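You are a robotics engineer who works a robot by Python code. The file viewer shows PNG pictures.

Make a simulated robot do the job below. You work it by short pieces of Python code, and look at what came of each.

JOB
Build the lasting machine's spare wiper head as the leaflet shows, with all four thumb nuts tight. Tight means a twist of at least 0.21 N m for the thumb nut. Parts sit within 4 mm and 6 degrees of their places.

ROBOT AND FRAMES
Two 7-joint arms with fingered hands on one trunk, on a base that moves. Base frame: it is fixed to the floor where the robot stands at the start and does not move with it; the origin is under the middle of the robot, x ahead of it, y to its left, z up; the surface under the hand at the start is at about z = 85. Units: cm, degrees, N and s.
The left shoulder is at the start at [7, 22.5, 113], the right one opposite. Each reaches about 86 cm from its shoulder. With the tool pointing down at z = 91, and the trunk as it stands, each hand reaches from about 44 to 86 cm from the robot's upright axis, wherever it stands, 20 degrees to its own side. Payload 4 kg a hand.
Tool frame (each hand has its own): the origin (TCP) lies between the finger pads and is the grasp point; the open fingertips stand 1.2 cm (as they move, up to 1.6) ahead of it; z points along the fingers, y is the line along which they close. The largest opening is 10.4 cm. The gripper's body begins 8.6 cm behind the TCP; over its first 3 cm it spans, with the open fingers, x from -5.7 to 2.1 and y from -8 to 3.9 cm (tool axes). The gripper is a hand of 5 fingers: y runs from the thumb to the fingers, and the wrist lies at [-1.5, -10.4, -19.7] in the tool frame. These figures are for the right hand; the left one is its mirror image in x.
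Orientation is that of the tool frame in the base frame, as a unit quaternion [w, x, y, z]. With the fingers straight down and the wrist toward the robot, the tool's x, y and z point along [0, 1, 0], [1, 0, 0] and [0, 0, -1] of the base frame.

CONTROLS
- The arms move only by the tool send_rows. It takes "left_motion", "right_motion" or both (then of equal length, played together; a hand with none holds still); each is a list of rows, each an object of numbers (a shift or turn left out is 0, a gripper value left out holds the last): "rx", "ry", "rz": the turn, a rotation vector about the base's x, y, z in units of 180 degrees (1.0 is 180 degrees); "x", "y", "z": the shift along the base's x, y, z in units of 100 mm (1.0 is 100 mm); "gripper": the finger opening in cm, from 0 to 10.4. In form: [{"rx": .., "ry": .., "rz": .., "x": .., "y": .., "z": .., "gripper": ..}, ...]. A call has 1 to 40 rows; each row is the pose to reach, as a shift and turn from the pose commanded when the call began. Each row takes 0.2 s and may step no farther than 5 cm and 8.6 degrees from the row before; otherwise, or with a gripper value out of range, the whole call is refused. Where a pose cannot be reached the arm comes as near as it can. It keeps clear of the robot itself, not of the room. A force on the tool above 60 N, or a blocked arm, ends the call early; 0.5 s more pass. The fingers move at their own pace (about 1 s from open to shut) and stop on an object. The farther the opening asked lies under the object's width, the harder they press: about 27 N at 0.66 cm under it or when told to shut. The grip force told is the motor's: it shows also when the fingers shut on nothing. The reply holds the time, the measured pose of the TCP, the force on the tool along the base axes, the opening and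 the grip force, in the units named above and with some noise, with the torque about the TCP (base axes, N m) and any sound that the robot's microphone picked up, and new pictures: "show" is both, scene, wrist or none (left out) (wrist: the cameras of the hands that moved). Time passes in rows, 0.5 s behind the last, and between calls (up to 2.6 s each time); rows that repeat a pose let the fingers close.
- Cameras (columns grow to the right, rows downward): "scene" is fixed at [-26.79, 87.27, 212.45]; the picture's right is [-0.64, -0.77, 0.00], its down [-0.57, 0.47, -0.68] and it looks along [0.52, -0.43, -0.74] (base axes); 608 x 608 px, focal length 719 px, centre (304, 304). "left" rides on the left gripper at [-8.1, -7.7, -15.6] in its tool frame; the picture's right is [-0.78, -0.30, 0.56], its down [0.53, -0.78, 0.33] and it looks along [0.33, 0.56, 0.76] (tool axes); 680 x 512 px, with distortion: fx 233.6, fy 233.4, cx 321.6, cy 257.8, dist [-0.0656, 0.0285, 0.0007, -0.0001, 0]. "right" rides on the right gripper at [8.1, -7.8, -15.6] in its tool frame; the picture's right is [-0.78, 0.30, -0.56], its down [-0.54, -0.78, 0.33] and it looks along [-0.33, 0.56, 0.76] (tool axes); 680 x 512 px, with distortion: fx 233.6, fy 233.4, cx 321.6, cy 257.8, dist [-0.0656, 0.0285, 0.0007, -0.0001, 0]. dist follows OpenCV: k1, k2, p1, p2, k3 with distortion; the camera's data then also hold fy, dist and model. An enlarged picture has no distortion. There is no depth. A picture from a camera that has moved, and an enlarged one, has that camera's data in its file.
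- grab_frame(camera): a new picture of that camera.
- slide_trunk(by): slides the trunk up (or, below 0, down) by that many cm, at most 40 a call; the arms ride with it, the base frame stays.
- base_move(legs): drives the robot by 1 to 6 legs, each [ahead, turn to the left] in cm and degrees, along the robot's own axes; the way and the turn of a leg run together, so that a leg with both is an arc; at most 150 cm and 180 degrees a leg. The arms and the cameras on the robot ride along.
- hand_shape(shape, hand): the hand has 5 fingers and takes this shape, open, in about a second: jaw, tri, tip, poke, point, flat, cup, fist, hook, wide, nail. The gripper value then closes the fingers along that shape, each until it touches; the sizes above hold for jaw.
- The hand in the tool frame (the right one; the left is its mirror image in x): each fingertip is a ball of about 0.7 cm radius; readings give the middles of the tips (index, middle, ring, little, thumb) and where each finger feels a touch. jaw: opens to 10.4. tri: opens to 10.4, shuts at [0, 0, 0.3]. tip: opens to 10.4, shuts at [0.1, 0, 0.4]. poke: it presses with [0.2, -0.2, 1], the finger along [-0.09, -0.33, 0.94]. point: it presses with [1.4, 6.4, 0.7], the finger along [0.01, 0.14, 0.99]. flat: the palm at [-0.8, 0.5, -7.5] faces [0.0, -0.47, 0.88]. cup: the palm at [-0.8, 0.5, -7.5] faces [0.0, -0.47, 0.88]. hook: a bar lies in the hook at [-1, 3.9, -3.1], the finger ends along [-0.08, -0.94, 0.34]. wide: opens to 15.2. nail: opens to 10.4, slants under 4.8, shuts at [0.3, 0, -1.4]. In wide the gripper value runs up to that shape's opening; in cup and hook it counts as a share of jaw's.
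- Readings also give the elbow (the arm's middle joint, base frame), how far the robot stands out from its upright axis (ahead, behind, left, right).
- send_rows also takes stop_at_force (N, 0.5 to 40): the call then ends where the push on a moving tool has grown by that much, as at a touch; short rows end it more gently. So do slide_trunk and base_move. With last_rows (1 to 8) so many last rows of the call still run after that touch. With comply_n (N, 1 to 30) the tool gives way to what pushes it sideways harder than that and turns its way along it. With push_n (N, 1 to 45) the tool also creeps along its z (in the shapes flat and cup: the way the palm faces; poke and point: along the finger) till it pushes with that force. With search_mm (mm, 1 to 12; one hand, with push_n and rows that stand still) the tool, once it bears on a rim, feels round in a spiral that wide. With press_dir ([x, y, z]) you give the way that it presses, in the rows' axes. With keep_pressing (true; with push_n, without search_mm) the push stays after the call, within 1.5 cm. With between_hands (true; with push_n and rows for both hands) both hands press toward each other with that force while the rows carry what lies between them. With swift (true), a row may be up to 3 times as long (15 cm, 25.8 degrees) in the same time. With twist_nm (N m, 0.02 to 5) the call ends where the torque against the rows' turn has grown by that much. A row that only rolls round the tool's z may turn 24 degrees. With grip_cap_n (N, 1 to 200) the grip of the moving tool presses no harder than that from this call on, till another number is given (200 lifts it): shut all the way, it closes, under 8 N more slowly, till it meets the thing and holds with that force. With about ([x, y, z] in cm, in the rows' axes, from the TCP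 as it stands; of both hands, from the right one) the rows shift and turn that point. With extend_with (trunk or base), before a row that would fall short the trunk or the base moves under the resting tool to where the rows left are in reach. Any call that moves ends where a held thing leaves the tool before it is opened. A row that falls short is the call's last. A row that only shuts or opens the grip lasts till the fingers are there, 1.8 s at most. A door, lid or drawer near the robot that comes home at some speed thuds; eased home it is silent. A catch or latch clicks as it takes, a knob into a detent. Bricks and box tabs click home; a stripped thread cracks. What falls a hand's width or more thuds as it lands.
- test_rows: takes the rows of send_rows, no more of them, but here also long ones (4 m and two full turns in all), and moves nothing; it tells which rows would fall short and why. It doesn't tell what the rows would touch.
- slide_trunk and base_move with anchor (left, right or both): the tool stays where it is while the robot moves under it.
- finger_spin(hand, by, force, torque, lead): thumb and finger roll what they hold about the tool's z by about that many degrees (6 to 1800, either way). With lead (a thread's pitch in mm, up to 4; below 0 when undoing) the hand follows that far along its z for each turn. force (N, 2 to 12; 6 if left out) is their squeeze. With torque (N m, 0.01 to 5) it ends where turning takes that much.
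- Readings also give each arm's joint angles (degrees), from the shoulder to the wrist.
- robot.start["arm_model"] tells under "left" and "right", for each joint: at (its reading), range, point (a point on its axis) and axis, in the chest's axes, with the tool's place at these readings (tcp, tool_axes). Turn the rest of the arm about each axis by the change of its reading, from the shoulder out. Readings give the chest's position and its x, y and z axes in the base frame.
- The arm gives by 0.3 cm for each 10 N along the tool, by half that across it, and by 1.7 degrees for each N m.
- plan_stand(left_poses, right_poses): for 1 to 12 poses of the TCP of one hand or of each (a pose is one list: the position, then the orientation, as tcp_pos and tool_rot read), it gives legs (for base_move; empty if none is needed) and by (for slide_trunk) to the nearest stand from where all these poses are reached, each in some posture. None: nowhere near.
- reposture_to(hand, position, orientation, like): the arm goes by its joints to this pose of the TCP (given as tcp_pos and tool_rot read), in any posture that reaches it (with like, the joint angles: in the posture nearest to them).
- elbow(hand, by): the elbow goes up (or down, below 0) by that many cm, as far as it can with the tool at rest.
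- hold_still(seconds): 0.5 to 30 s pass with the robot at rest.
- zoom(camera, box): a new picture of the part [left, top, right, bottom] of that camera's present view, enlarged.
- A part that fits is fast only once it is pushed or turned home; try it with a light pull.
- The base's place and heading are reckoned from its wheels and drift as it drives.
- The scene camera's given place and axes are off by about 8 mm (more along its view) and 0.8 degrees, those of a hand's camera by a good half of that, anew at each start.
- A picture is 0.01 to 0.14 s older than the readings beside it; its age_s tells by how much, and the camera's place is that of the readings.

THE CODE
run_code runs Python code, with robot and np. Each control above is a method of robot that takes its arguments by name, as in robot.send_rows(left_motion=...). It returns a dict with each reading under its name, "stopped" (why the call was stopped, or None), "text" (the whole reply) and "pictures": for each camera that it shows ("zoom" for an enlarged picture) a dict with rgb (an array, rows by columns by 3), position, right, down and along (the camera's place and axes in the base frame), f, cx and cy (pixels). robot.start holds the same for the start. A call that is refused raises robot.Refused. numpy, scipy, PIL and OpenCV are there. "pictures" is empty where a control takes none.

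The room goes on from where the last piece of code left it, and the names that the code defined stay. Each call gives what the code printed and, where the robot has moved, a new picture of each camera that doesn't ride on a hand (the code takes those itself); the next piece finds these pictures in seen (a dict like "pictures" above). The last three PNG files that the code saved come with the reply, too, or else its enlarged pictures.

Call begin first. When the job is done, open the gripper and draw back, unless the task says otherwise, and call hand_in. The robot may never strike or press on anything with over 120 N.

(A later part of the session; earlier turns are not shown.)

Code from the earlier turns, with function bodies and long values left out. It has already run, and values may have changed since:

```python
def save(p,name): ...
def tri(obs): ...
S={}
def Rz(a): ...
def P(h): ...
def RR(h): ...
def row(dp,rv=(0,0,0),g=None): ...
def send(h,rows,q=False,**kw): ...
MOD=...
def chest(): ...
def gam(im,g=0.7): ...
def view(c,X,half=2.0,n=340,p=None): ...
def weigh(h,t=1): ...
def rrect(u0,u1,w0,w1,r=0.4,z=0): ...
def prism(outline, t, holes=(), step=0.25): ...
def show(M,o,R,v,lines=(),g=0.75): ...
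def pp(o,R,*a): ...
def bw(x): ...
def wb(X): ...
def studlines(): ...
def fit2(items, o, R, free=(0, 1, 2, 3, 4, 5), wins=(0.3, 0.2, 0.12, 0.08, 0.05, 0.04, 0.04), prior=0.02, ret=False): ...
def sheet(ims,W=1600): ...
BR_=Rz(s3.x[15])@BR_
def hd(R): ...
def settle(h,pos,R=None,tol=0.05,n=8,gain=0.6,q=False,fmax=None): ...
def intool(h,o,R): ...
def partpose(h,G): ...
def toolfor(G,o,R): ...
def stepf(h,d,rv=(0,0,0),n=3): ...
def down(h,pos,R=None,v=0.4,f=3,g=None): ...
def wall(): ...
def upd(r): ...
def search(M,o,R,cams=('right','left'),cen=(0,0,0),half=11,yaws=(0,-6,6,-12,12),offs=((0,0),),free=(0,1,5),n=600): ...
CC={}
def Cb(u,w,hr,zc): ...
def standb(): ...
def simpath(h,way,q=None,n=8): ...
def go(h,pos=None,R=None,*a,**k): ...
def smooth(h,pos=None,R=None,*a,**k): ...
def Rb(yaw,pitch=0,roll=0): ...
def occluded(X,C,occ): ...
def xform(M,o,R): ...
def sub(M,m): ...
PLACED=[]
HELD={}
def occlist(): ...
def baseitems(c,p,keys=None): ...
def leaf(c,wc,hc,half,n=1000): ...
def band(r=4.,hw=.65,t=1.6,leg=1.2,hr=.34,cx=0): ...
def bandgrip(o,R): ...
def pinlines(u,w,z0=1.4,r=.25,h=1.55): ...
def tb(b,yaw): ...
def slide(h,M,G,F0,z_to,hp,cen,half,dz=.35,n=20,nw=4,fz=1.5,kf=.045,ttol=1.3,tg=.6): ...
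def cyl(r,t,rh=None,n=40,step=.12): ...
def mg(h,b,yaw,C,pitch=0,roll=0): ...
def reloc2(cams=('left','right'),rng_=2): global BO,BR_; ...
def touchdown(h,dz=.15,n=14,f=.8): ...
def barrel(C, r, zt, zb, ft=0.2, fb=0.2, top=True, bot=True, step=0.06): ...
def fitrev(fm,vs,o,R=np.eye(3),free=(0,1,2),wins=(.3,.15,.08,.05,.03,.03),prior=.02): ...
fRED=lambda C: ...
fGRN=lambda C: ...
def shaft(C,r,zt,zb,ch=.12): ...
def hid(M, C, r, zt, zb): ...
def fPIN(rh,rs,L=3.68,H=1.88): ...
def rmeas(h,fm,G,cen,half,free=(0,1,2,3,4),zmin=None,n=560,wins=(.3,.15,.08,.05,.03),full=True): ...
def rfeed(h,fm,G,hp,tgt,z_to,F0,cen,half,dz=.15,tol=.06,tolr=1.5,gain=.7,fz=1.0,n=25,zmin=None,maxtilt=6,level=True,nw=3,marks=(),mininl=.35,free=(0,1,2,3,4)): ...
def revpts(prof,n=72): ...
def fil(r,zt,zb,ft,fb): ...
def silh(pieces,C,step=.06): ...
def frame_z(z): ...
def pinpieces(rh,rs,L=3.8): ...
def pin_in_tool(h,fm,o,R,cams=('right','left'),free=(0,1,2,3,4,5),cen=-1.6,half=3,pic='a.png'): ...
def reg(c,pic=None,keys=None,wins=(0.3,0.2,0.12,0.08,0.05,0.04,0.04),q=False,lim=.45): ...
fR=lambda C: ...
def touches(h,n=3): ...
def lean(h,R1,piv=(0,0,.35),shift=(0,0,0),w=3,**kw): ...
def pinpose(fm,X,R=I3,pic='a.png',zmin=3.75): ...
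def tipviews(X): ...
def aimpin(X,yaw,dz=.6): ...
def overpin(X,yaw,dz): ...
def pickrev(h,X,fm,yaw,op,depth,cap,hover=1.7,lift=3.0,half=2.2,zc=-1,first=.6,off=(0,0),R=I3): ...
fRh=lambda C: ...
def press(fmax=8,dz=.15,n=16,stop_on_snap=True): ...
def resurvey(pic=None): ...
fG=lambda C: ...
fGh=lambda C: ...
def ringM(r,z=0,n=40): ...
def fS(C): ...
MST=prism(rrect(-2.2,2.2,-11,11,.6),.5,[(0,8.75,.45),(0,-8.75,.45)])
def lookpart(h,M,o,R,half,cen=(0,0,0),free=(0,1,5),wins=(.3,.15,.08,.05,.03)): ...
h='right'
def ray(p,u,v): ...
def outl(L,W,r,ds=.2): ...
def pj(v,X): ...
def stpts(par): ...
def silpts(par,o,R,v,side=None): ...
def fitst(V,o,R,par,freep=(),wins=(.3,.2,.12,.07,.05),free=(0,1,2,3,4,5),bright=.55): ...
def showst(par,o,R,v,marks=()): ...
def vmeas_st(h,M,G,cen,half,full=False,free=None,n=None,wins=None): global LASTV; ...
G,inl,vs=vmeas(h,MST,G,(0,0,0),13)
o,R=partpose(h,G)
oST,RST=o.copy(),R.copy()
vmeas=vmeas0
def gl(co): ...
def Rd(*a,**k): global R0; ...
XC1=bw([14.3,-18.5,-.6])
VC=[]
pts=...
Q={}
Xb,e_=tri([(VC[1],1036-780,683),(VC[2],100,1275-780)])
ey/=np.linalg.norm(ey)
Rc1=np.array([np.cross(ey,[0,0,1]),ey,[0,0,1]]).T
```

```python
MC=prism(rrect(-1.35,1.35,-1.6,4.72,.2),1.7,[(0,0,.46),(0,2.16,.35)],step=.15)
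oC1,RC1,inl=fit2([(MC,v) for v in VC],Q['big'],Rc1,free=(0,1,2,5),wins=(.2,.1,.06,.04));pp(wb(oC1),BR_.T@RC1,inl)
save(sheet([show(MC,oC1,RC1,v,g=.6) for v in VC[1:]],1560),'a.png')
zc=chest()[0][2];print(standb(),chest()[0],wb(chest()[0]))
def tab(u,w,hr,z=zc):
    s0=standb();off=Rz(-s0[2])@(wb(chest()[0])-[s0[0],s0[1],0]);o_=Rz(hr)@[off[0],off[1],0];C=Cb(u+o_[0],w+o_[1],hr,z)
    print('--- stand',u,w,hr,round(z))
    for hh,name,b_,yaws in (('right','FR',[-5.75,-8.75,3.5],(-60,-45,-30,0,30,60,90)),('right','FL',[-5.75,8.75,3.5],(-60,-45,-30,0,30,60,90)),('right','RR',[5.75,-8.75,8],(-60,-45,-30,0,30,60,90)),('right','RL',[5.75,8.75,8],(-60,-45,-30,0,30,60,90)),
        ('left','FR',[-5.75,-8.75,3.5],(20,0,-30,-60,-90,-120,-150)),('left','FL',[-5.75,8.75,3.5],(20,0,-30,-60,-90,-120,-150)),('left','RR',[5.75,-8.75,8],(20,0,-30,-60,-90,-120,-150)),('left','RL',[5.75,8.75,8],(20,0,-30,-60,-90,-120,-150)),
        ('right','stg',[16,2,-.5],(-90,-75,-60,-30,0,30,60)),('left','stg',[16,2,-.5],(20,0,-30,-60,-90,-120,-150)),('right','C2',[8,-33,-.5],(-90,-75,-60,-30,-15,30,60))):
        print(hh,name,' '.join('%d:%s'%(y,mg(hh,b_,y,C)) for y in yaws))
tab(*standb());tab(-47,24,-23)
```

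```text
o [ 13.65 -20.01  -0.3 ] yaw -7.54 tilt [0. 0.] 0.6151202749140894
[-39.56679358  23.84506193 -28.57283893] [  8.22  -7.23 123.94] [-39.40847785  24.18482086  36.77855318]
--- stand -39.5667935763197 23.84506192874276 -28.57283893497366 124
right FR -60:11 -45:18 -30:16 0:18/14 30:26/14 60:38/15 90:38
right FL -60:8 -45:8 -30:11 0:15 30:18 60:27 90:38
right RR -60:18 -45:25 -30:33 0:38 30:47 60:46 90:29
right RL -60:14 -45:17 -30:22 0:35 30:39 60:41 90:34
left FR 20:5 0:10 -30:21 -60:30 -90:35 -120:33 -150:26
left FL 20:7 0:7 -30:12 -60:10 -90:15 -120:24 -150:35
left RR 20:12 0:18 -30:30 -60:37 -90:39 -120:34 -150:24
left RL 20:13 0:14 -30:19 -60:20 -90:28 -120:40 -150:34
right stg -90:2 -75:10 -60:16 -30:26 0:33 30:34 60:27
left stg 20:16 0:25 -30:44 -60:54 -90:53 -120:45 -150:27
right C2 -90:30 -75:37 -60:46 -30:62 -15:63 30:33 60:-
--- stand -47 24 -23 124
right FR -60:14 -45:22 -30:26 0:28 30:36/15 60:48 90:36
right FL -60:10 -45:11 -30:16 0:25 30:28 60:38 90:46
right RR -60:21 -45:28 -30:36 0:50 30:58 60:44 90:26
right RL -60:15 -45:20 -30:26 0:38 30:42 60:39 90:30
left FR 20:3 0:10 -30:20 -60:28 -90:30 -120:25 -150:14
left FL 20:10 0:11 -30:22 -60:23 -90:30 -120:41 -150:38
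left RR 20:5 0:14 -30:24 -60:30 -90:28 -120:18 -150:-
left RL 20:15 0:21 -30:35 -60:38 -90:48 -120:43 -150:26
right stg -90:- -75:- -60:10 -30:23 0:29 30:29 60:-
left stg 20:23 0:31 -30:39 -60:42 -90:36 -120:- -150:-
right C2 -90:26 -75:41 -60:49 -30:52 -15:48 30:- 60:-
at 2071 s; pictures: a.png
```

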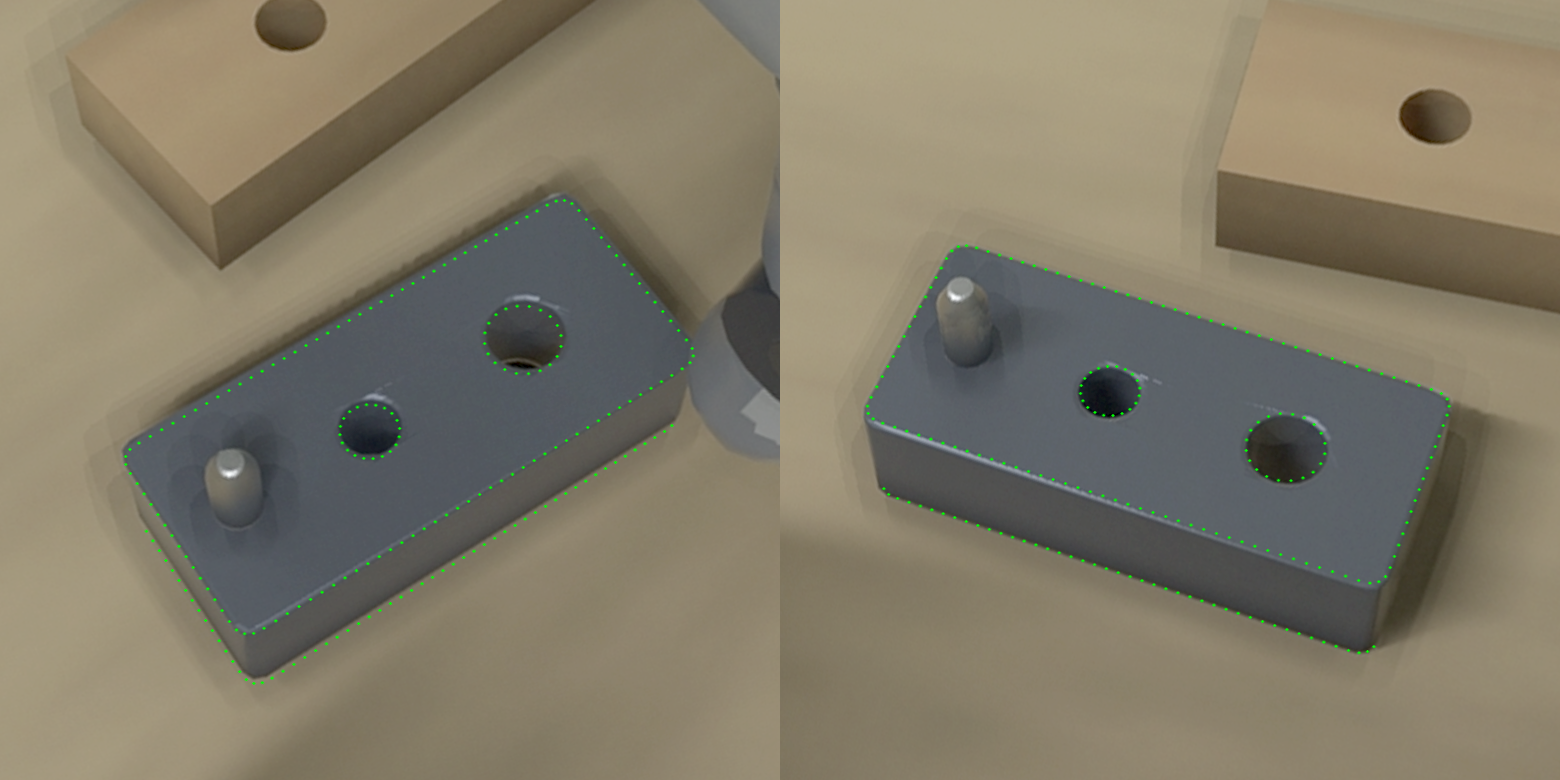

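```python
go(h,bw([11,-36,8]),Rb(0))
oC2,RC2,vs=search(MC,bw([7.6,-34.8,-.3]),BR_@Rz(-17),cams=('right',),cen=(0,1.5,0),half=5,offs=((0,0),(.7,0),(-.7,0),(0,.7),(0,-.7)))
save(show(MC,oC2,RC2,vs[0],g=.6),'a.png')
print(MOD['right'][5].tolist(),np.round(S['right_joint angles']))
c1=wb(oC1+RC1@[0,1.56,0]);c2=wb(oC2+RC2@[0,1.56,0]);t2=hd(BR_.T@RC2);print(c1,c2,t2)
def sp(way):
    for w_,s in zip(way,simpath('right',[(bw(p_),Rb(y)) for p_,y in way])): print(np.round(w_[0],1),round(w_[1]),s)
sp([([10,-20,9],0),([14,-18.5,6],45),([14,-18.5,5],82.5),(c1,82.5),([14,-18.5,8],82.5),([0,-19,8],90),([-5.75,-7.2,8],90),([-5.75,-7.2,3],90)])
print()
sp([([8,-33,8],-45),([8,-33,6],t2-90),(c2,t2-90),([8,-33,5],t2-90),([3,-22,5],-50),([0,-20,5],0),([-3,-20,5],45),([-5,-20,5],90),([-5.75,7.2,8],90),([-5.75,7.2,3],90)])
```

```text
WALL (np.float64(6.8), np.float64(0.0), 48, 116, array([ 74.,  36., -74.,  50.,  88., -52., -20.]))
Traceback (most recent call last):
  File "code249", line 2, in <module>
    go(h,bw([11,-36,8]),Rb(0))
    ~~^^^^^^^^^^^^^^^^^^^^^^^^
  File "code102", line 18, in go
    def go(h,pos=None,R=None,*a,**k): guard(h,pos,R);return _go(h,pos,R,*a,**k)
                                      ~~~~~^^^^^^^^^
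  File "code102", line 16, in guard
    if s[0]<min(9,wall()[0]-0.6): print('WALL',s);raise RuntimeError('wall')
                                                  ^^^^^^^^^^^^^^^^^^^^^^^^^^
RuntimeError: wall
at 2071 s; pictures: none, as the robot has not moved
```

```python
print(wall())
go(h,bw([8,-33,8]),Rb(-50));print(wall())
oC2,RC2,vs=search(MC,bw([7.6,-34.8,-.3]),BR_@Rz(-17),cams=('right',),cen=(0,1.5,0),half=5,offs=((0,0),(.7,0),(-.7,0),(0,.7),(0,-.7)))
save(show(MC,oC2,RC2,vs[0],g=.6),'a.png')
print(MOD['right'][5].tolist(),np.round(S['right_joint angles']))
c1=wb(oC1+RC1@[0,1.56,0]);c2=wb(oC2+RC2@[0,1.56,0]);t2=hd(BR_.T@RC2);print(c1,c2,t2)
def sp(way,hh='right'):
    for w_,s in zip(way,simpath(hh,[(bw(p_),Rb(y)) for p_,y in way])): print(np.round(w_[0],1),round(w_[1]),'wall %.1f err %.2f marg %d elz %d'%s[:4],s[4])
sp([([10,-20,9],0),([14,-18.5,6],45),([14,-18.5,5],82.5),(c1,82.5),([14,-18.5,8],82.5),([0,-19,8],90),([-5.75,-7.2,8],90),([-5.75,-7.2,3],90)])
print()
sp([([8,-33,6],t2-90),(c2,t2-90),([8,-33,5],t2-90),([3,-22,5],-50),([0,-20,5],0),([-3,-20,5],45),([-5,-20,5],90),([-5.75,7.2,8],90),([-5.75,7.2,3],90)])
```

```text
(np.float64(15.1), np.float64(13.0))
R t2073 p [ 69.37 -49.43  95.07] yaw -34.2 z [ 0.004  0.    -1.   ] F [0.4, -0.8, 0.1] T [-0.02, 0.0, 0.01] gap 6.29 gf 0.1 stop: None
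(np.float64(16.3), np.float64(18.5))
o [  7.25 -35.01  -0.3 ] yaw -21.79 tilt [0. 0.] 0.6666666666666666
[[-66.0, 170.0], [-23.0, 147.0], [-147.0, 147.0], [2.0, 144.0], [-164.0, 164.0], [-115.0, 115.0], [-172.0, 172.0]] [ 76.  40. -82.  78.  46. -68.  66.]
[ 13.85726423 -18.46684585  -0.29716043] [  7.82549508 -33.56509041  -0.3       ] -21.789615583954834
[ 10 -20   9] 0 wall 15.2 err 0.00 marg 49 elz 117 [ 77.  40. -83.  86.  67. -52.  22.]
[ 14.  -18.5   6. ] 45 wall 15.8 err 0.00 marg 46 elz 115 [ 74.  23. -75.  50. 103. -63. -56.]
[ 14.  -18.5   5. ] 82 wall 15.5 err 2.16 marg 0 elz 115 [  80.   -0.  -74.    2.  109.  -93. -111.]
[ 13.9 -18.5  -0.3] 82 wall 16.4 err 3.11 marg 0 elz 115 [  75.   -0.  -75.    2.  109.  -89. -114.]
[ 14.  -18.5   8. ] 82 wall 16.1 err 3.02 marg 0 elz 115 [  82.   -0.  -75.    2.  109.  -95. -109.]
[  0 -19   8] 90 wall 14.9 err 0.68 marg 17 elz 116 [ 72.  37. -73.  68. 112. -90. -90.]
[-5.8 -7.2  8. ] 90 wall 15.4 err 0.00 marg 27 elz 114 [ 68.  43. -75.  99. 108. -77. -69.]
[-5.8 -7.2  3. ] 90 wall 15.4 err 0.00 marg 39 elz 112 [ 63.  42. -77.  96. 105. -73. -73.]

[  8 -33   6] -112 wall 16.1 err 0.00 marg 16 elz 116 [ 76.  17. -80.  47.  42. -99. 111.]
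[  7.8 -33.6  -0.3] -112 wall 21.0 err 0.00 marg 17 elz 113 [ 71.  14. -81.  38.  40. -91. 111.]
[  8 -33   5] -112 wall 21.1 err 0.00 marg 17 elz 114 [ 75.  17. -80.  46.  41. -98. 111.]
[  3 -22   5] -50 wall 15.3 err 0.00 marg 17 elz 115 [ 72.  42. -86. 101.  38. -80.  86.]
[  0 -20   5] 0 wall 13.0 err 0.00 marg 38 elz 116 [ 75.  56. -91. 105.  59. -46.  32.]
[ -3 -20   5] 45 wall 12.7 err 0.00 marg 40 elz 118 [ 75.  56. -89.  93. 108. -51. -48.]
[ -5 -20   5] 90 wall 13.0 err 0.00 marg 34 elz 117 [ 75.  46. -86.  77. 119. -81. -93.]
[-5.8  7.2  8. ] 90 wall 14.3 err 0.00 marg 36 elz 117 [ 78.  30. -92. 108. 105. -59. -48.]
[-5.8  7.2  3. ] 90 wall 18.6 err 0.00 marg 36 elz 115 [ 74.  29. -95. 105. 101. -56. -52.]
at 2073 s; pictures: scene, a.png
```

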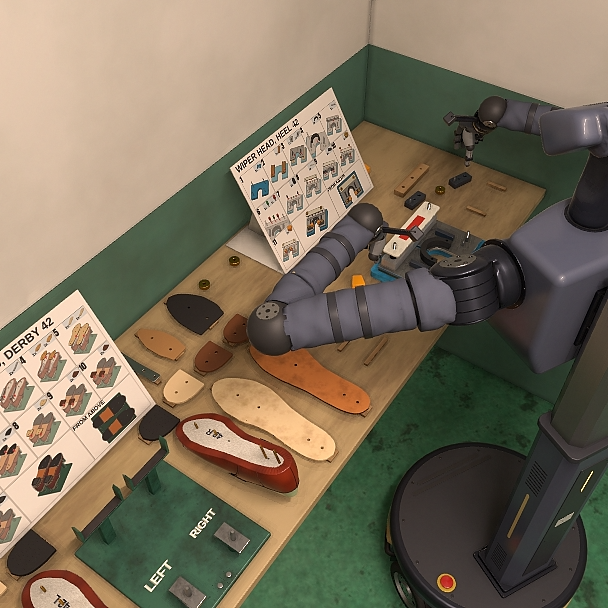

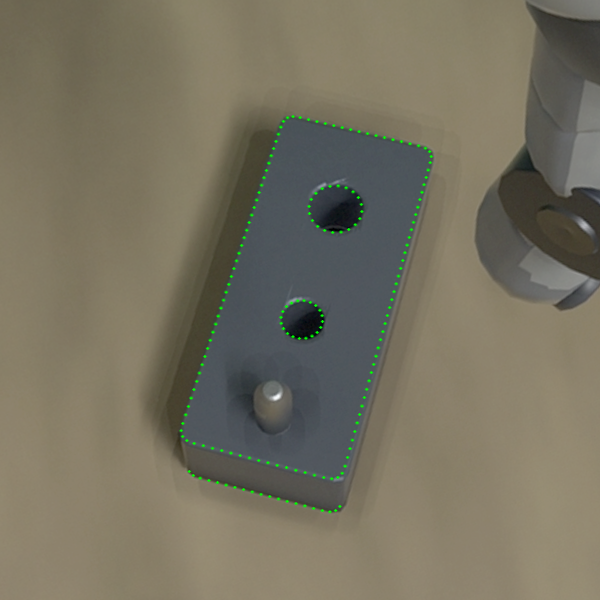

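```python
CEN=np.array([0,1.56,0])
def cpos(o,R,dz): return o+R@CEN+[0,0,dz]
Rg=Rb(t2-90)
go(h,cpos(oC2,RC2,6),Rg,g=7.5,fine=False);print(wall())
down(h,cpos(oC2,RC2,3.2),Rg,v=.8)
oC2,RC2,v=lookpart(h,MC,oC2,RC2,5.5,cen=CEN);a_=show(MC,oC2,RC2,v,g=.6)
Rg=Rb(hd(BR_.T@RC2)-90)
settle(h,cpos(oC2,RC2,1.9),Rg,tol=.08,n=5,gain=.8,q=True)
oC2,RC2,v=lookpart(h,MC,oC2,RC2,5.5,cen=CEN)
print(RR(h).T@(cpos(oC2,RC2,0)-P(h)),S['right_fingertips'] if 'right_fingertips' in S else [k for k in S if k.startswith('right')])
save(np.hstack([a_,show(MC,oC2,RC2,v,g=.6)]),'a.png')
```

```text
R t2076 p [ 69.39 -49.93  93.  ] yaw -96.0 z [-0.005  0.01  -1.   ] F [0.1, 0.1, 0.5] T [0.0, 0.03, 0.02] gap 7.56 gf 0.0 stop: None
(np.float64(23.8), np.float64(21.0))
R t2077 p [ 69.37 -49.97  89.83] yaw -95.8 z [ 0.002 -0.004 -1.   ] F [-0.1, 0.1, 0.6] T [0.02, 0.01, 0.01] gap 7.56 gf 0.1 stop: None
o [  7.38 -35.04  -0.3 ] yaw -21.19 tilt [0. 0.] 0.74 in tool [0.12 1.52 2.97]
o [  7.29 -34.94  -0.3 ] yaw -21.37 tilt [0. 0.] 0.77 in tool [-0.11  1.44  1.93]
[-0.09923097 -0.11527523  1.92939408] [[0.95, 4.42, 0.32], [-0.79, 4.35, 0.35], [-2.47, -0.7, -5.57], [-3.76, -0.84, -6.26], [0.01, -4.56, 0.28]]
at 2078 s; pictures: scene, a.png
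```

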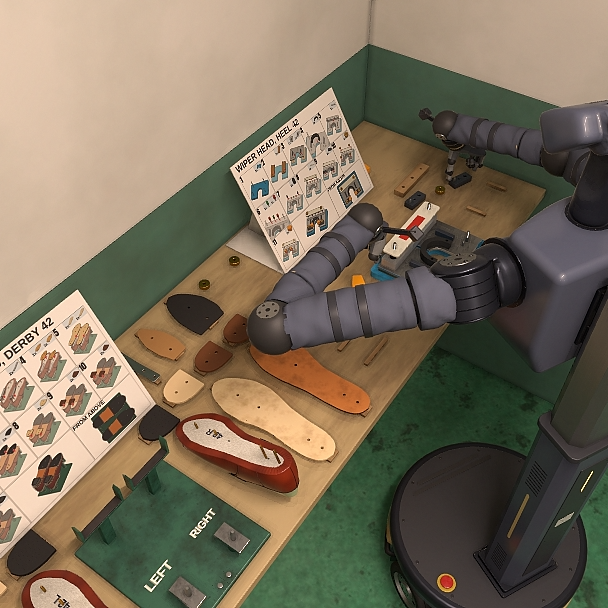

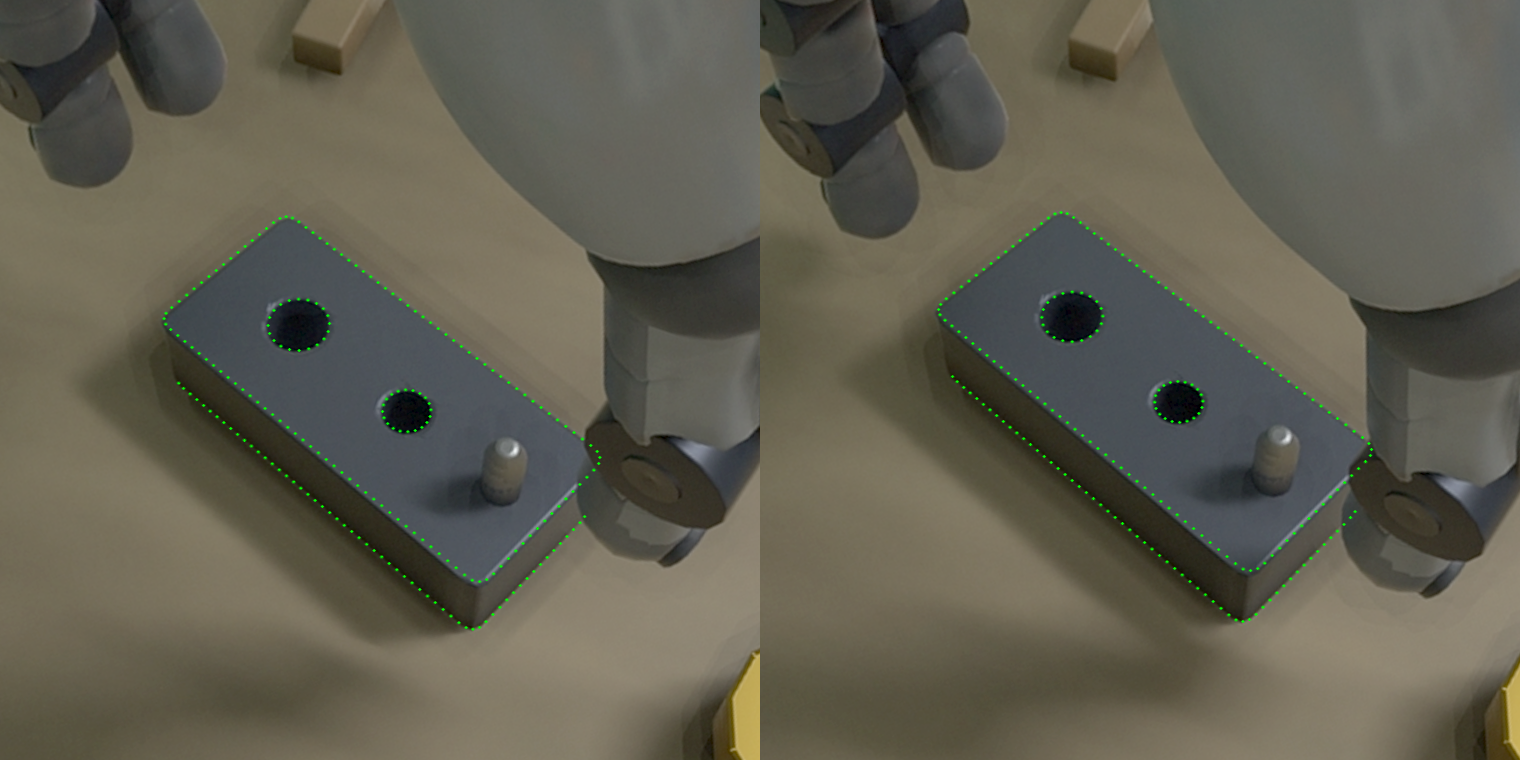

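```python
def pickc(h,M,o,R,cen,Rg,depth,cap,half=5.5,off=(0.05,-0.05,0),lift=1.0):
    tg=lambda: o+R@np.array(cen,float)-[0,0,depth]-Rg@np.array(off)
    down(h,tg(),Rg,v=.3,f=2.5)
    for i in range(5):
        o,R,v=lookpart(h,M,o,R,half,cen=cen);e=tg()-P(h)
        if np.linalg.norm(e[:2])<.1 and abs(e[2])<.12: break
        stepf(h,e*.75)
    Fe=weigh(h,.6)
    send(h,[row([0,0,0],g=0)]*2,grip_cap_n=cap,q=True);touches(h,2)
    G_=intool(h,o,R)
    send(h,[row([0,0,0.2*i]) for i in range(1,int(lift/.2)+1)],q=True,stop_at_force=6)
    Fl=weigh(h,1.5);print('weight',(Fl-Fe).round(2))
    o,R=partpose(h,G_);o,R,v=lookpart(h,M,o,R,half,cen=cen,free=(0,1,2,3,4,5));save(show(M,o,R,v,g=.6),'a.png')
    return G_,intool(h,o,R)
G,Gm=pickc(h,MC,oC2,RC2,CEN,Rg,.2,14);print(G[0],Gm[0])
```

```text
R t2080 p [ 69.42 -49.94  86.65] yaw -95.3 z [ 0.     0.002 -1.   ] F [-0.4, 0.2, 0.4] T [-0.01, 0.02, 0.0] gap 7.56 gf 0.0 stop: None
o [  7.37 -35.05  -0.3 ] yaw -21.16 tilt [0. 0.] 0.77 in tool [ 0.06  1.58 -0.21]
mean F [0.33, 0.48, 0.33] T [-0.01, -0.03, -0.04] gap 7.56 touch None
gap 5.71 gf 14.2 [0] touch [0.78 3.1  0.4 ] normal [ 0.08 -0.99  0.07] [1] touch [-0.92  3.05  0.4 ] normal [-0.05 -1.   -0.05] [4] touch [ 0.02 -3.32  0.36] normal [0.07 1.   0.  ]
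mean F [0.12, -0.08, -1.93] T [-0.01, 0.0, 0.01] gap 5.66 touch [[0.75, 3.13, 0.39], [-0.91, 3.13, 0.43], None, None, [-0.09, -3.31, 0.31]]
weight [-0.21 -0.56 -2.26]
o [  7.46 -34.95   0.67] yaw -21.04 tilt [ 1.83 -0.53] 0.87 in tool [ 0.18  1.38 -0.35]
[ 0.0322598   1.55632353 -0.24455944] [ 0.18312497  1.38018535 -0.3487317 ]
at 2087 s; pictures: scene, a.png
```

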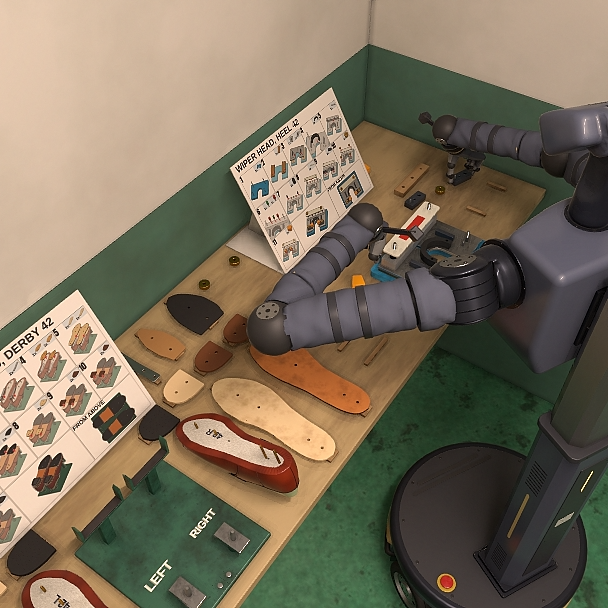

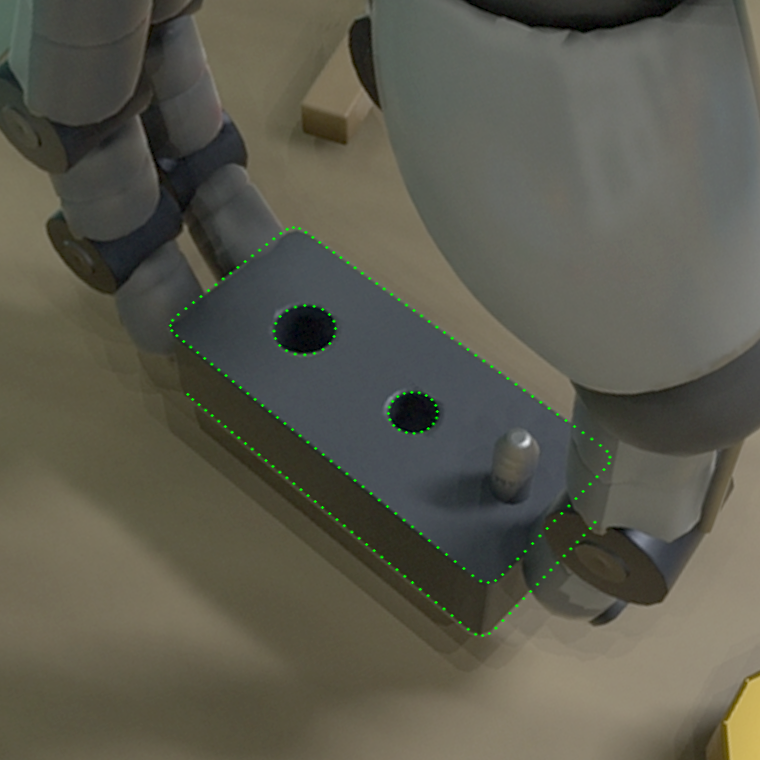

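```python
G=Gm;HELD['right']=(MC,(0,-1.7))
go('left',bw([1,26,9]),Rb(-70),fine=False)
smooth(h,P(h)+[0,0,1.8],RR(h))
smooth(h,bw([3,-24,2.5]),Rb(-50),w=5);touches(h,1);print(wall())
smooth(h,bw([-1,-21,2.5]),Rb(20),w=5);touches(h,1);print(wall())
smooth(h,bw([-5,-19,2.5]),Rb(90),w=5);touches(h,1);print(wall())
o,R=partpose(h,G);o,R,v=lookpart(h,MC,o,R,7,cen=CEN,free=(0,1,2,3,4,5));save(show(MC,o,R,v,g=.6),'a.png')
```

```text
NOT MOVED: left hand would fall short: row 3 (row 3: joint 4 at its end (1 is at the shoulder); short by 0.9 cm and 0.0 degrees; the last pose is in reach with the trunk moved by 5.0 cm; with extend_with the robot looks for a place from which the rows are in reach)
left fingertips at the last pose, as now bent (base frame): [[46.4, 5.2, 96.0], [47.2, 6.2, 101.0], [48.3, 7.4, 101.8], [49.2, 8.2, 102.4], [46.0
Traceback (most recent call last):
  File "code253", line 3, in <module>
    go('left',bw([1,26,9]),Rb(-70),fine=False)
    ~~^^^^^^^^^^^^^^^^^^^^^^^^^^^^^^^^^^^^^^^^
  File "code102", line 18, in go
    def go(h,pos=None,R=None,*a,**k): guard(h,pos,R);return _go(h,pos,R,*a,**k)
                                                            ~~~^^^^^^^^^^^^^^^^
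  File "code23", line 10, in go
    if not t['text'].startswith('every'): print('NOT MOVED:',t['text'][:400]);raise RuntimeError('reach')
                                                                              ^^^^^^^^^^^^^^^^^^^^^^^^^^^
RuntimeError: reach
at 2087 s; pictures: scene
```

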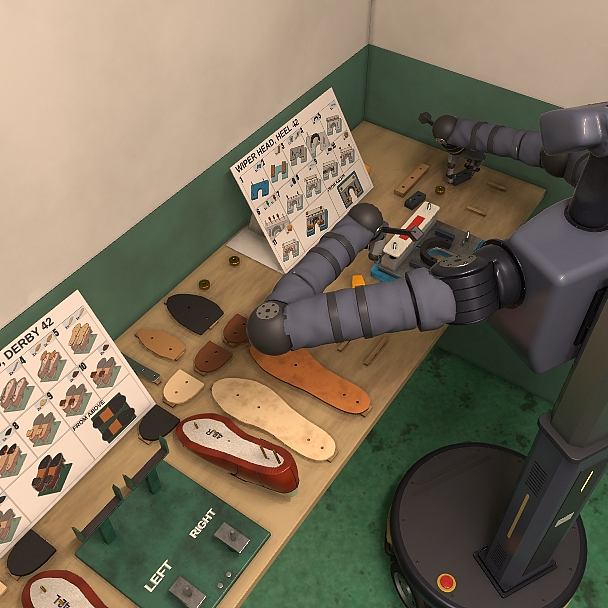

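```python
for p_,y in (([5,23,7],-90),([6,22,7],-70),([4,22,7],-100),([7,22,7],-50)):
    print(p_,y,end=' ');sp([(p_,y)],'left')
go('left',bw([5,23,7]),Rb(-90),fine=False)
smooth(h,P(h)+[0,0,1.8],RR(h))
smooth(h,bw([3,-24,2.5]),Rb(-50),w=5);touches(h,1);print(wall())
smooth(h,bw([-1,-21,2.5]),Rb(20),w=5);touches(h,1);print(wall())
smooth(h,bw([-5,-19,2.5]),Rb(90),w=5);touches(h,1);print(wall())
o,R=partpose(h,G);o,R,v=lookpart(h,MC,o,R,7,cen=CEN,free=(0,1,2,3,4,5));save(show(MC,o,R,v,g=.6),'a.png')
```

```text
[5, 23, 7] -90 [ 5 23  7] -90 wall 75.2 err 0.00 marg 9 elz 117 [ 53.  74. -69. 129.  80. -48. -11.]
[6, 22, 7] -70 [ 6 22  7] -70 wall 75.0 err 0.00 marg 8 elz 117 [ 51.  72. -69. 133.  58. -51.  23.]
[4, 22, 7] -100 [ 4 22  7] -100 wall 75.1 err 0.00 marg 9 elz 117 [ 54.  71. -70. 126.  87. -51. -23.]
[7, 22, 7] -50 [ 7 22  7] -50 wall 74.9 err 0.00 marg 7 elz 115 [ 49.  69. -68. 136.  41. -63.  50.]
L t2088 p [51.38  3.56 94.33] yaw -74.0 z [ 0.001 -0.006 -1.   ] F [0.7, -0.3, -0.9] T [0.02, -0.01, 0.02] gap 0.0 gf 0.1 stop: None
R t2088 p [ 69.18 -49.97  89.37] yaw -95.3 z [ 0.     0.002 -1.   ] F [0.5, -0.2, -2.9] T [-0.01, 0.03, -0.01] gap 5.69 gf 14.1 stop: None
R t2093 p [ 62.28 -41.96  89.68] yaw -34.6 z [ 0.002  0.001 -1.   ] F [-1.0, 0.1, -1.7] T [-0.01, 0.0, -0.01] gap 5.74 gf 13.9 stop: None
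gap 5.77 gf 13.9 [0] touch [0.9  3.1  0.34] normal [ 0.   -1.   -0.02] [1] touch [-0.9   3.09  0.5 ] normal [-0.02 -0.99  0.16] [4] touch [-0.09 -3.28  0.35] normal [0.11 0.99 0.07]
(np.float64(15.8), np.float64(27.6))
R t2098 p [ 57.65 -40.39  89.59] yaw 35.9 z [-0.001  0.003 -1.   ] F [0.0, 0.2, -1.4] T [-0.01, 0.01, 0.0] gap 5.77 gf 14.2 stop: None
gap 5.77 gf 14.2 [0] touch [0.83 3.1  0.38] normal [-0.14 -0.99  0.06] [1] touch [-0.92  3.1   0.43] normal [-0.06 -1.    0.02] [4] touch [-0.04 -3.27  0.34] normal [-0.05  0.99  0.15]
(np.float64(13.4), np.float64(18.3))
R t2103 p [ 53.01 -39.39  89.87] yaw 106.0 z [-0.001  0.004 -1.   ] F [0.5, -0.4, -1.5] T [0.0, 0.02, -0.01] gap 5.75 gf 14.1 stop: None
gap 5.75 gf 13.7 [0] touch [0.88 3.04 0.36] normal [-0.04 -1.    0.02] [1] touch [-0.88  3.13  0.37] normal [ 0.06 -0.99 -0.14] [4] touch [-0.07 -3.33  0.31] normal [ 0.    1.   -0.02]
(np.float64(14.9), np.float64(15.1))
o [ -5.24 -17.5    2.63] yaw 179.62 tilt [-1.7   0.92] 0.81 in tool [0.16 1.44 0.03]
at 2104 s; pictures: scene, a.png
```

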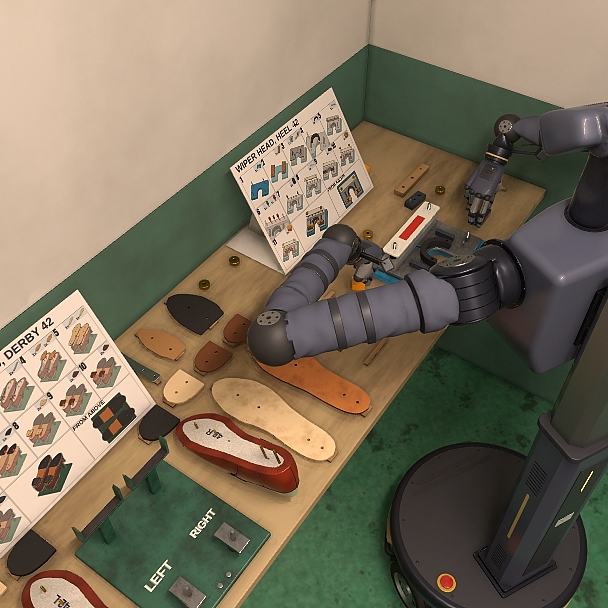

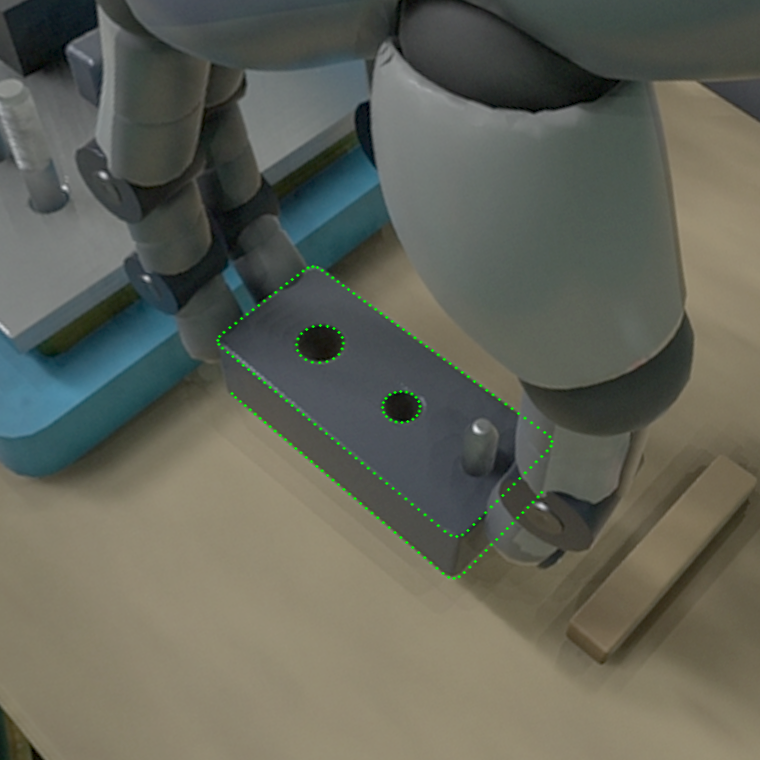

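```python
G=intool(h,o,R)
smooth(h,bw([-6.5,-19,.6]),Rb(90),v=.8)
for i in range(3):
    upd(robot.hold_still(seconds=4))
    o,R=partpose(h,G);o,R,v=lookpart(h,MC,o,R,5.5,cen=CEN,free=(0,1,2,3,4,5));G=intool(h,o,R);print((G[0]+G[1]@CEN).round(2),G[1][:,2].round(3))
save(show(MC,o,R,v,g=.6),'a.png')
```

```text
R t2105 p [ 51.52 -39.74  87.56] yaw 105.6 z [ 0.006  0.001 -1.   ] F [-0.9, 0.0, -3.0] T [0.0, 0.03, 0.0] gap 5.75 gf 14.1 stop: None
o [ -7.61 -18.48   2.09] yaw 178.19 tilt [-13.24  13.05] 0.61 in tool [ 1.02  0.38 -1.69]
[ 1.14 -1.13 -2.02] [ 0.229  0.224 -0.947]
o [ -7.48 -18.35   1.81] yaw -179.95 tilt [-21.55  12.46] 0.49 in tool [ 0.89  0.52 -1.41]
[ 1.01 -1.   -1.72] [ 0.374  0.214 -0.903]
o [ -7.51 -18.38   1.89] yaw 179.67 tilt [-20.01  12.52] 0.48 in tool [ 0.92  0.49 -1.49]
[ 1.04 -1.03 -1.8 ] [ 0.347  0.215 -0.913]
at 2117 s; pictures: scene, a.png
```

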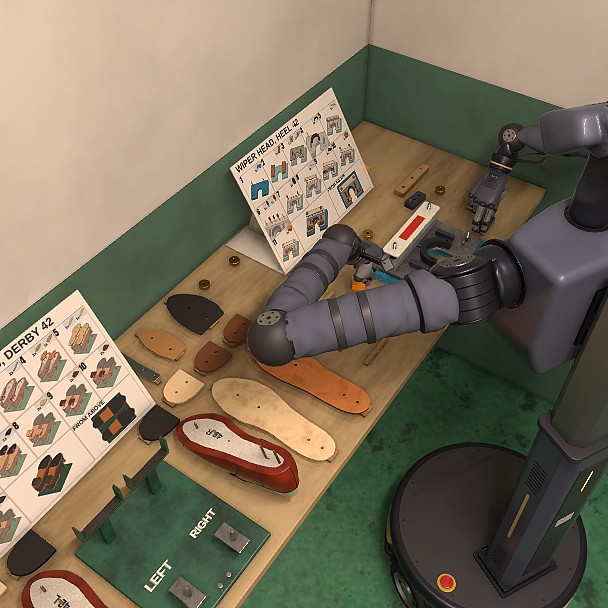

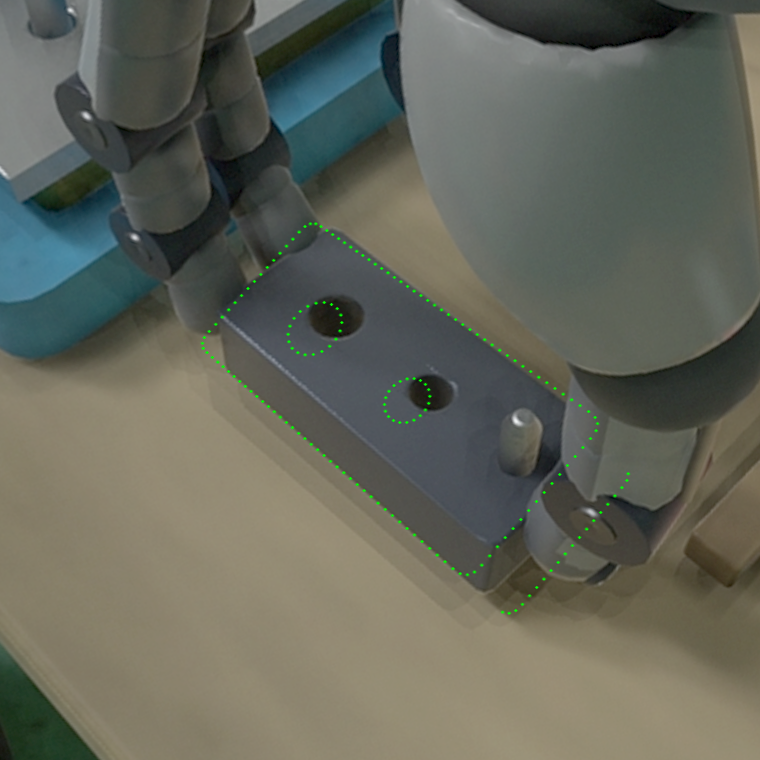

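```python
F0=np.array(upd(robot.hold_still(seconds=.5))[h+'_mean force'])
stepf(h,BR_@[-.7,.1,0]);stepf(h,BR_@[-.6,.1,0])
for i in range(9):
    f_=stepf(h,[0,0,-.18])-F0;print(wb(P(h)).round(2),f_.round(1))
    if f_[2]>1.5: break
touches(h,1)
v=view(h,P(h)-[0,0,1],7,760);save(gam(v['rgb'],.6),'a.png')
```

```text
[ -7.91 -18.86   0.32] [ 0.4 -0.1  0.1]
[ -7.92 -18.89   0.13] [ 0.2 -0.2  0. ]
[ -7.88 -18.84  -0.14] [ 0.1 -0.4 -0.2]
[ -7.83 -18.81  -0.24] [ 0.1 -0.3 -0.1]
[ -7.93 -18.91  -0.37] [ 0.2 -0.3 -0. ]
[ -7.77 -18.96  -0.45] [-0.  -0.4  0.2]
[ -7.77 -18.91  -0.48] [ 0.3 -0.8  4.2]
gap 5.73 gf 14.0 [0] touch [0.9  3.08 0.42] normal [-0.06 -1.    0.02] [1] touch [-0.95  3.15  0.42] normal [-0.18 -0.98  0.02] [4] touch [-0.21 -3.3   0.32] normal [-0.42  0.9   0.11]
at 2124 s; pictures: scene, a.png
```

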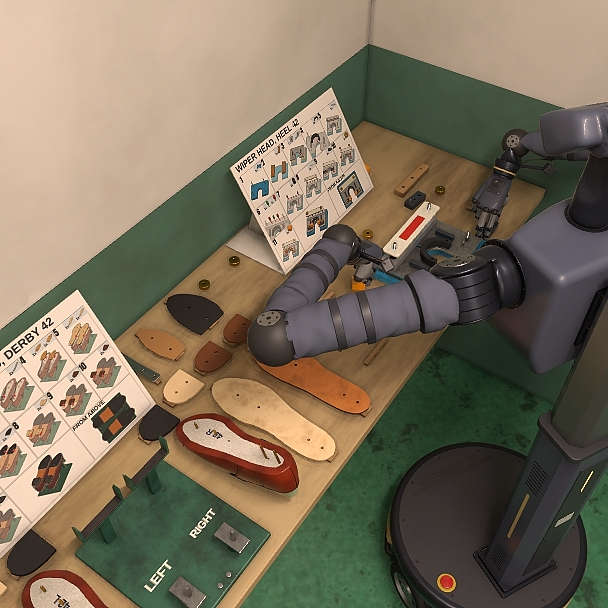

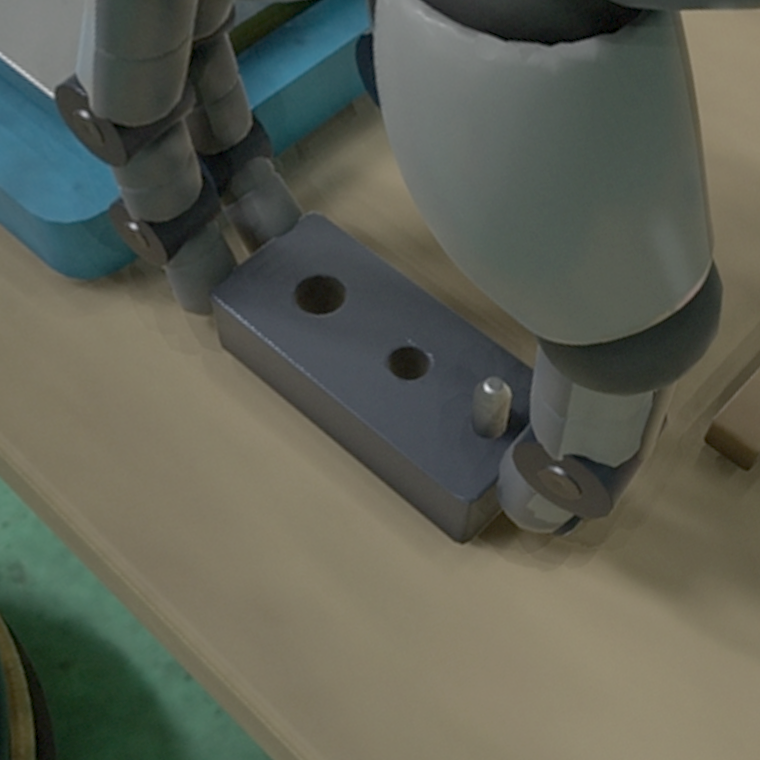

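```python
stepf(h,[0,0,.05])
oc,Rc_,vs=search(MC,bw([-7.8,-17.3,-.3]),BR_@Rz(180),cams=('right',),cen=CEN,half=5,yaws=(0,-4,4),offs=((0,0),(.4,0),(-.4,0),(0,.4),(0,-.4)))
G1=intool(h,oc,Rc_);print((G1[0]+G1[1]@CEN).round(2),hd(Rb(0).T@RR(h)))
o,R,inl=fit2([(MC,vs[0])],oc,Rc_,free=(0,1,2,3,4,5),wins=(.1,.06,.04));pp(wb(o),BR_.T@R,inl)
save(show(MC,oc,Rc_,vs[0],g=.6),'a.png');touches(h,1)
```

```text
o [ -7.71 -17.41  -0.3 ] yaw 179.46 tilt [0. 0.] 0.8721461187214612
[-0.05 -0.06 -0.19] -89.85578963969162
o [ -7.71 -17.4   -0.3 ] yaw 179.56 tilt [-0.24 -0.18] 0.8493150684931506
gap 5.73 gf 13.5 [0] touch [0.92 3.04 0.39] normal [-0.02 -1.   -0.04] [1] touch [-0.94  3.11  0.34] normal [-0.15 -0.98 -0.13] [4] touch [-0.1  -3.36  0.34] normal [-0.25  0.95  0.19]
at 2125 s; pictures: scene, a.png
```

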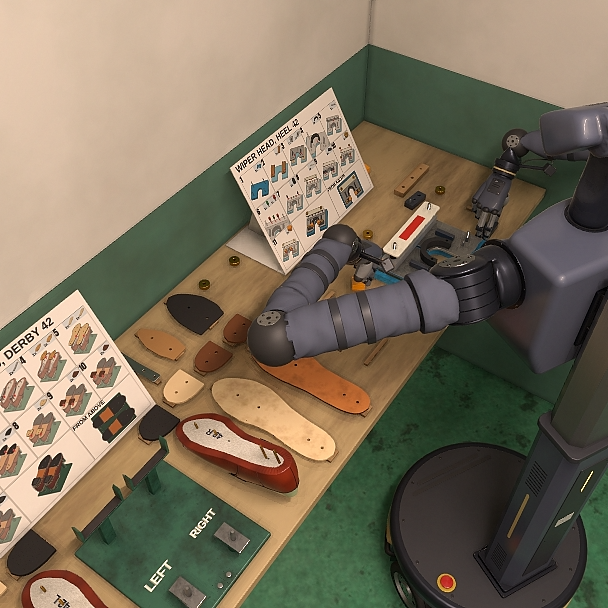

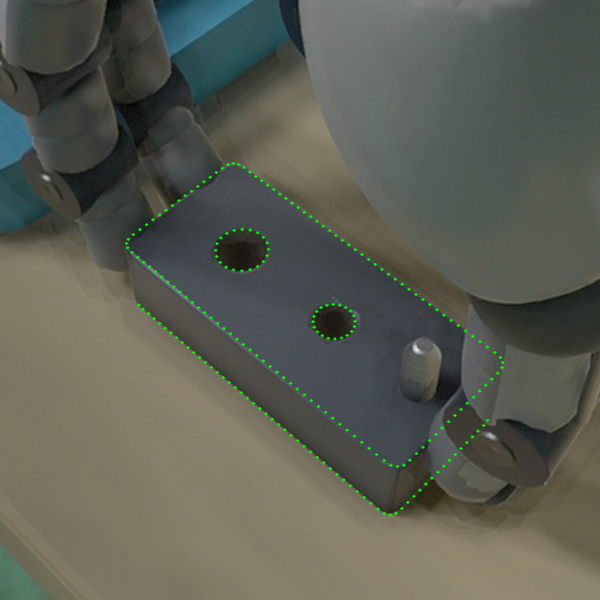

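```python
G=G1
smooth(h,P(h)+[0,0,8.3],RR(h))
RL=BR_@Rz(180)
pos,Rt=toolfor(G,bw([-5.75,8.75,7.8]),RL)
smooth(h,pos,Rt);touches(h,2);print(wall())
CC.clear()
G2,inl,vs=vmeas(h,MC,G,CEN,6,full=True);o,R=partpose(h,G2);pp(wb(o),BR_.T@R,inl);print(G[0],G2[0])
save(np.hstack([show(MC,o,R,v,studlines(),.6) for v in vs]),'a.png')
```

```text
R t2128 p [ 50.36 -39.97  94.77] yaw 105.6 z [ 0.005 -0.003 -1.   ] F [-1.2, -0.1, -2.9] T [-0.01, 0.04, 0.01] gap 5.76 gf 14.1 stop: None
R t2133 p [ 45.03 -14.41  94.76] yaw 106.1 z [ 0.003 -0.004 -1.   ] F [-0.5, 0.6, -2.2] T [0.01, -0.01, 0.03] gap 5.76 gf 14.2 stop: None
gap 5.76 gf 13.9 [0] touch [0.82 3.12 0.4 ] normal [-0.22 -0.98 -0.03] [1] touch [-0.94  3.12  0.43] normal [-0.14 -0.99  0.04] [4] touch [-0.11 -3.24  0.27] normal [-0.03  0.99 -0.1 ]
(np.float64(18.8), np.float64(41.4))
o [-5.81  8.8   7.93] yaw 179.79 tilt [-2.54  1.32] 0.6641604010025063
[-0.0574764   1.5017315  -0.19502786] [-0.13573847  1.54821655 -0.33606301]
at 2134 s; pictures: scene, a.png
```

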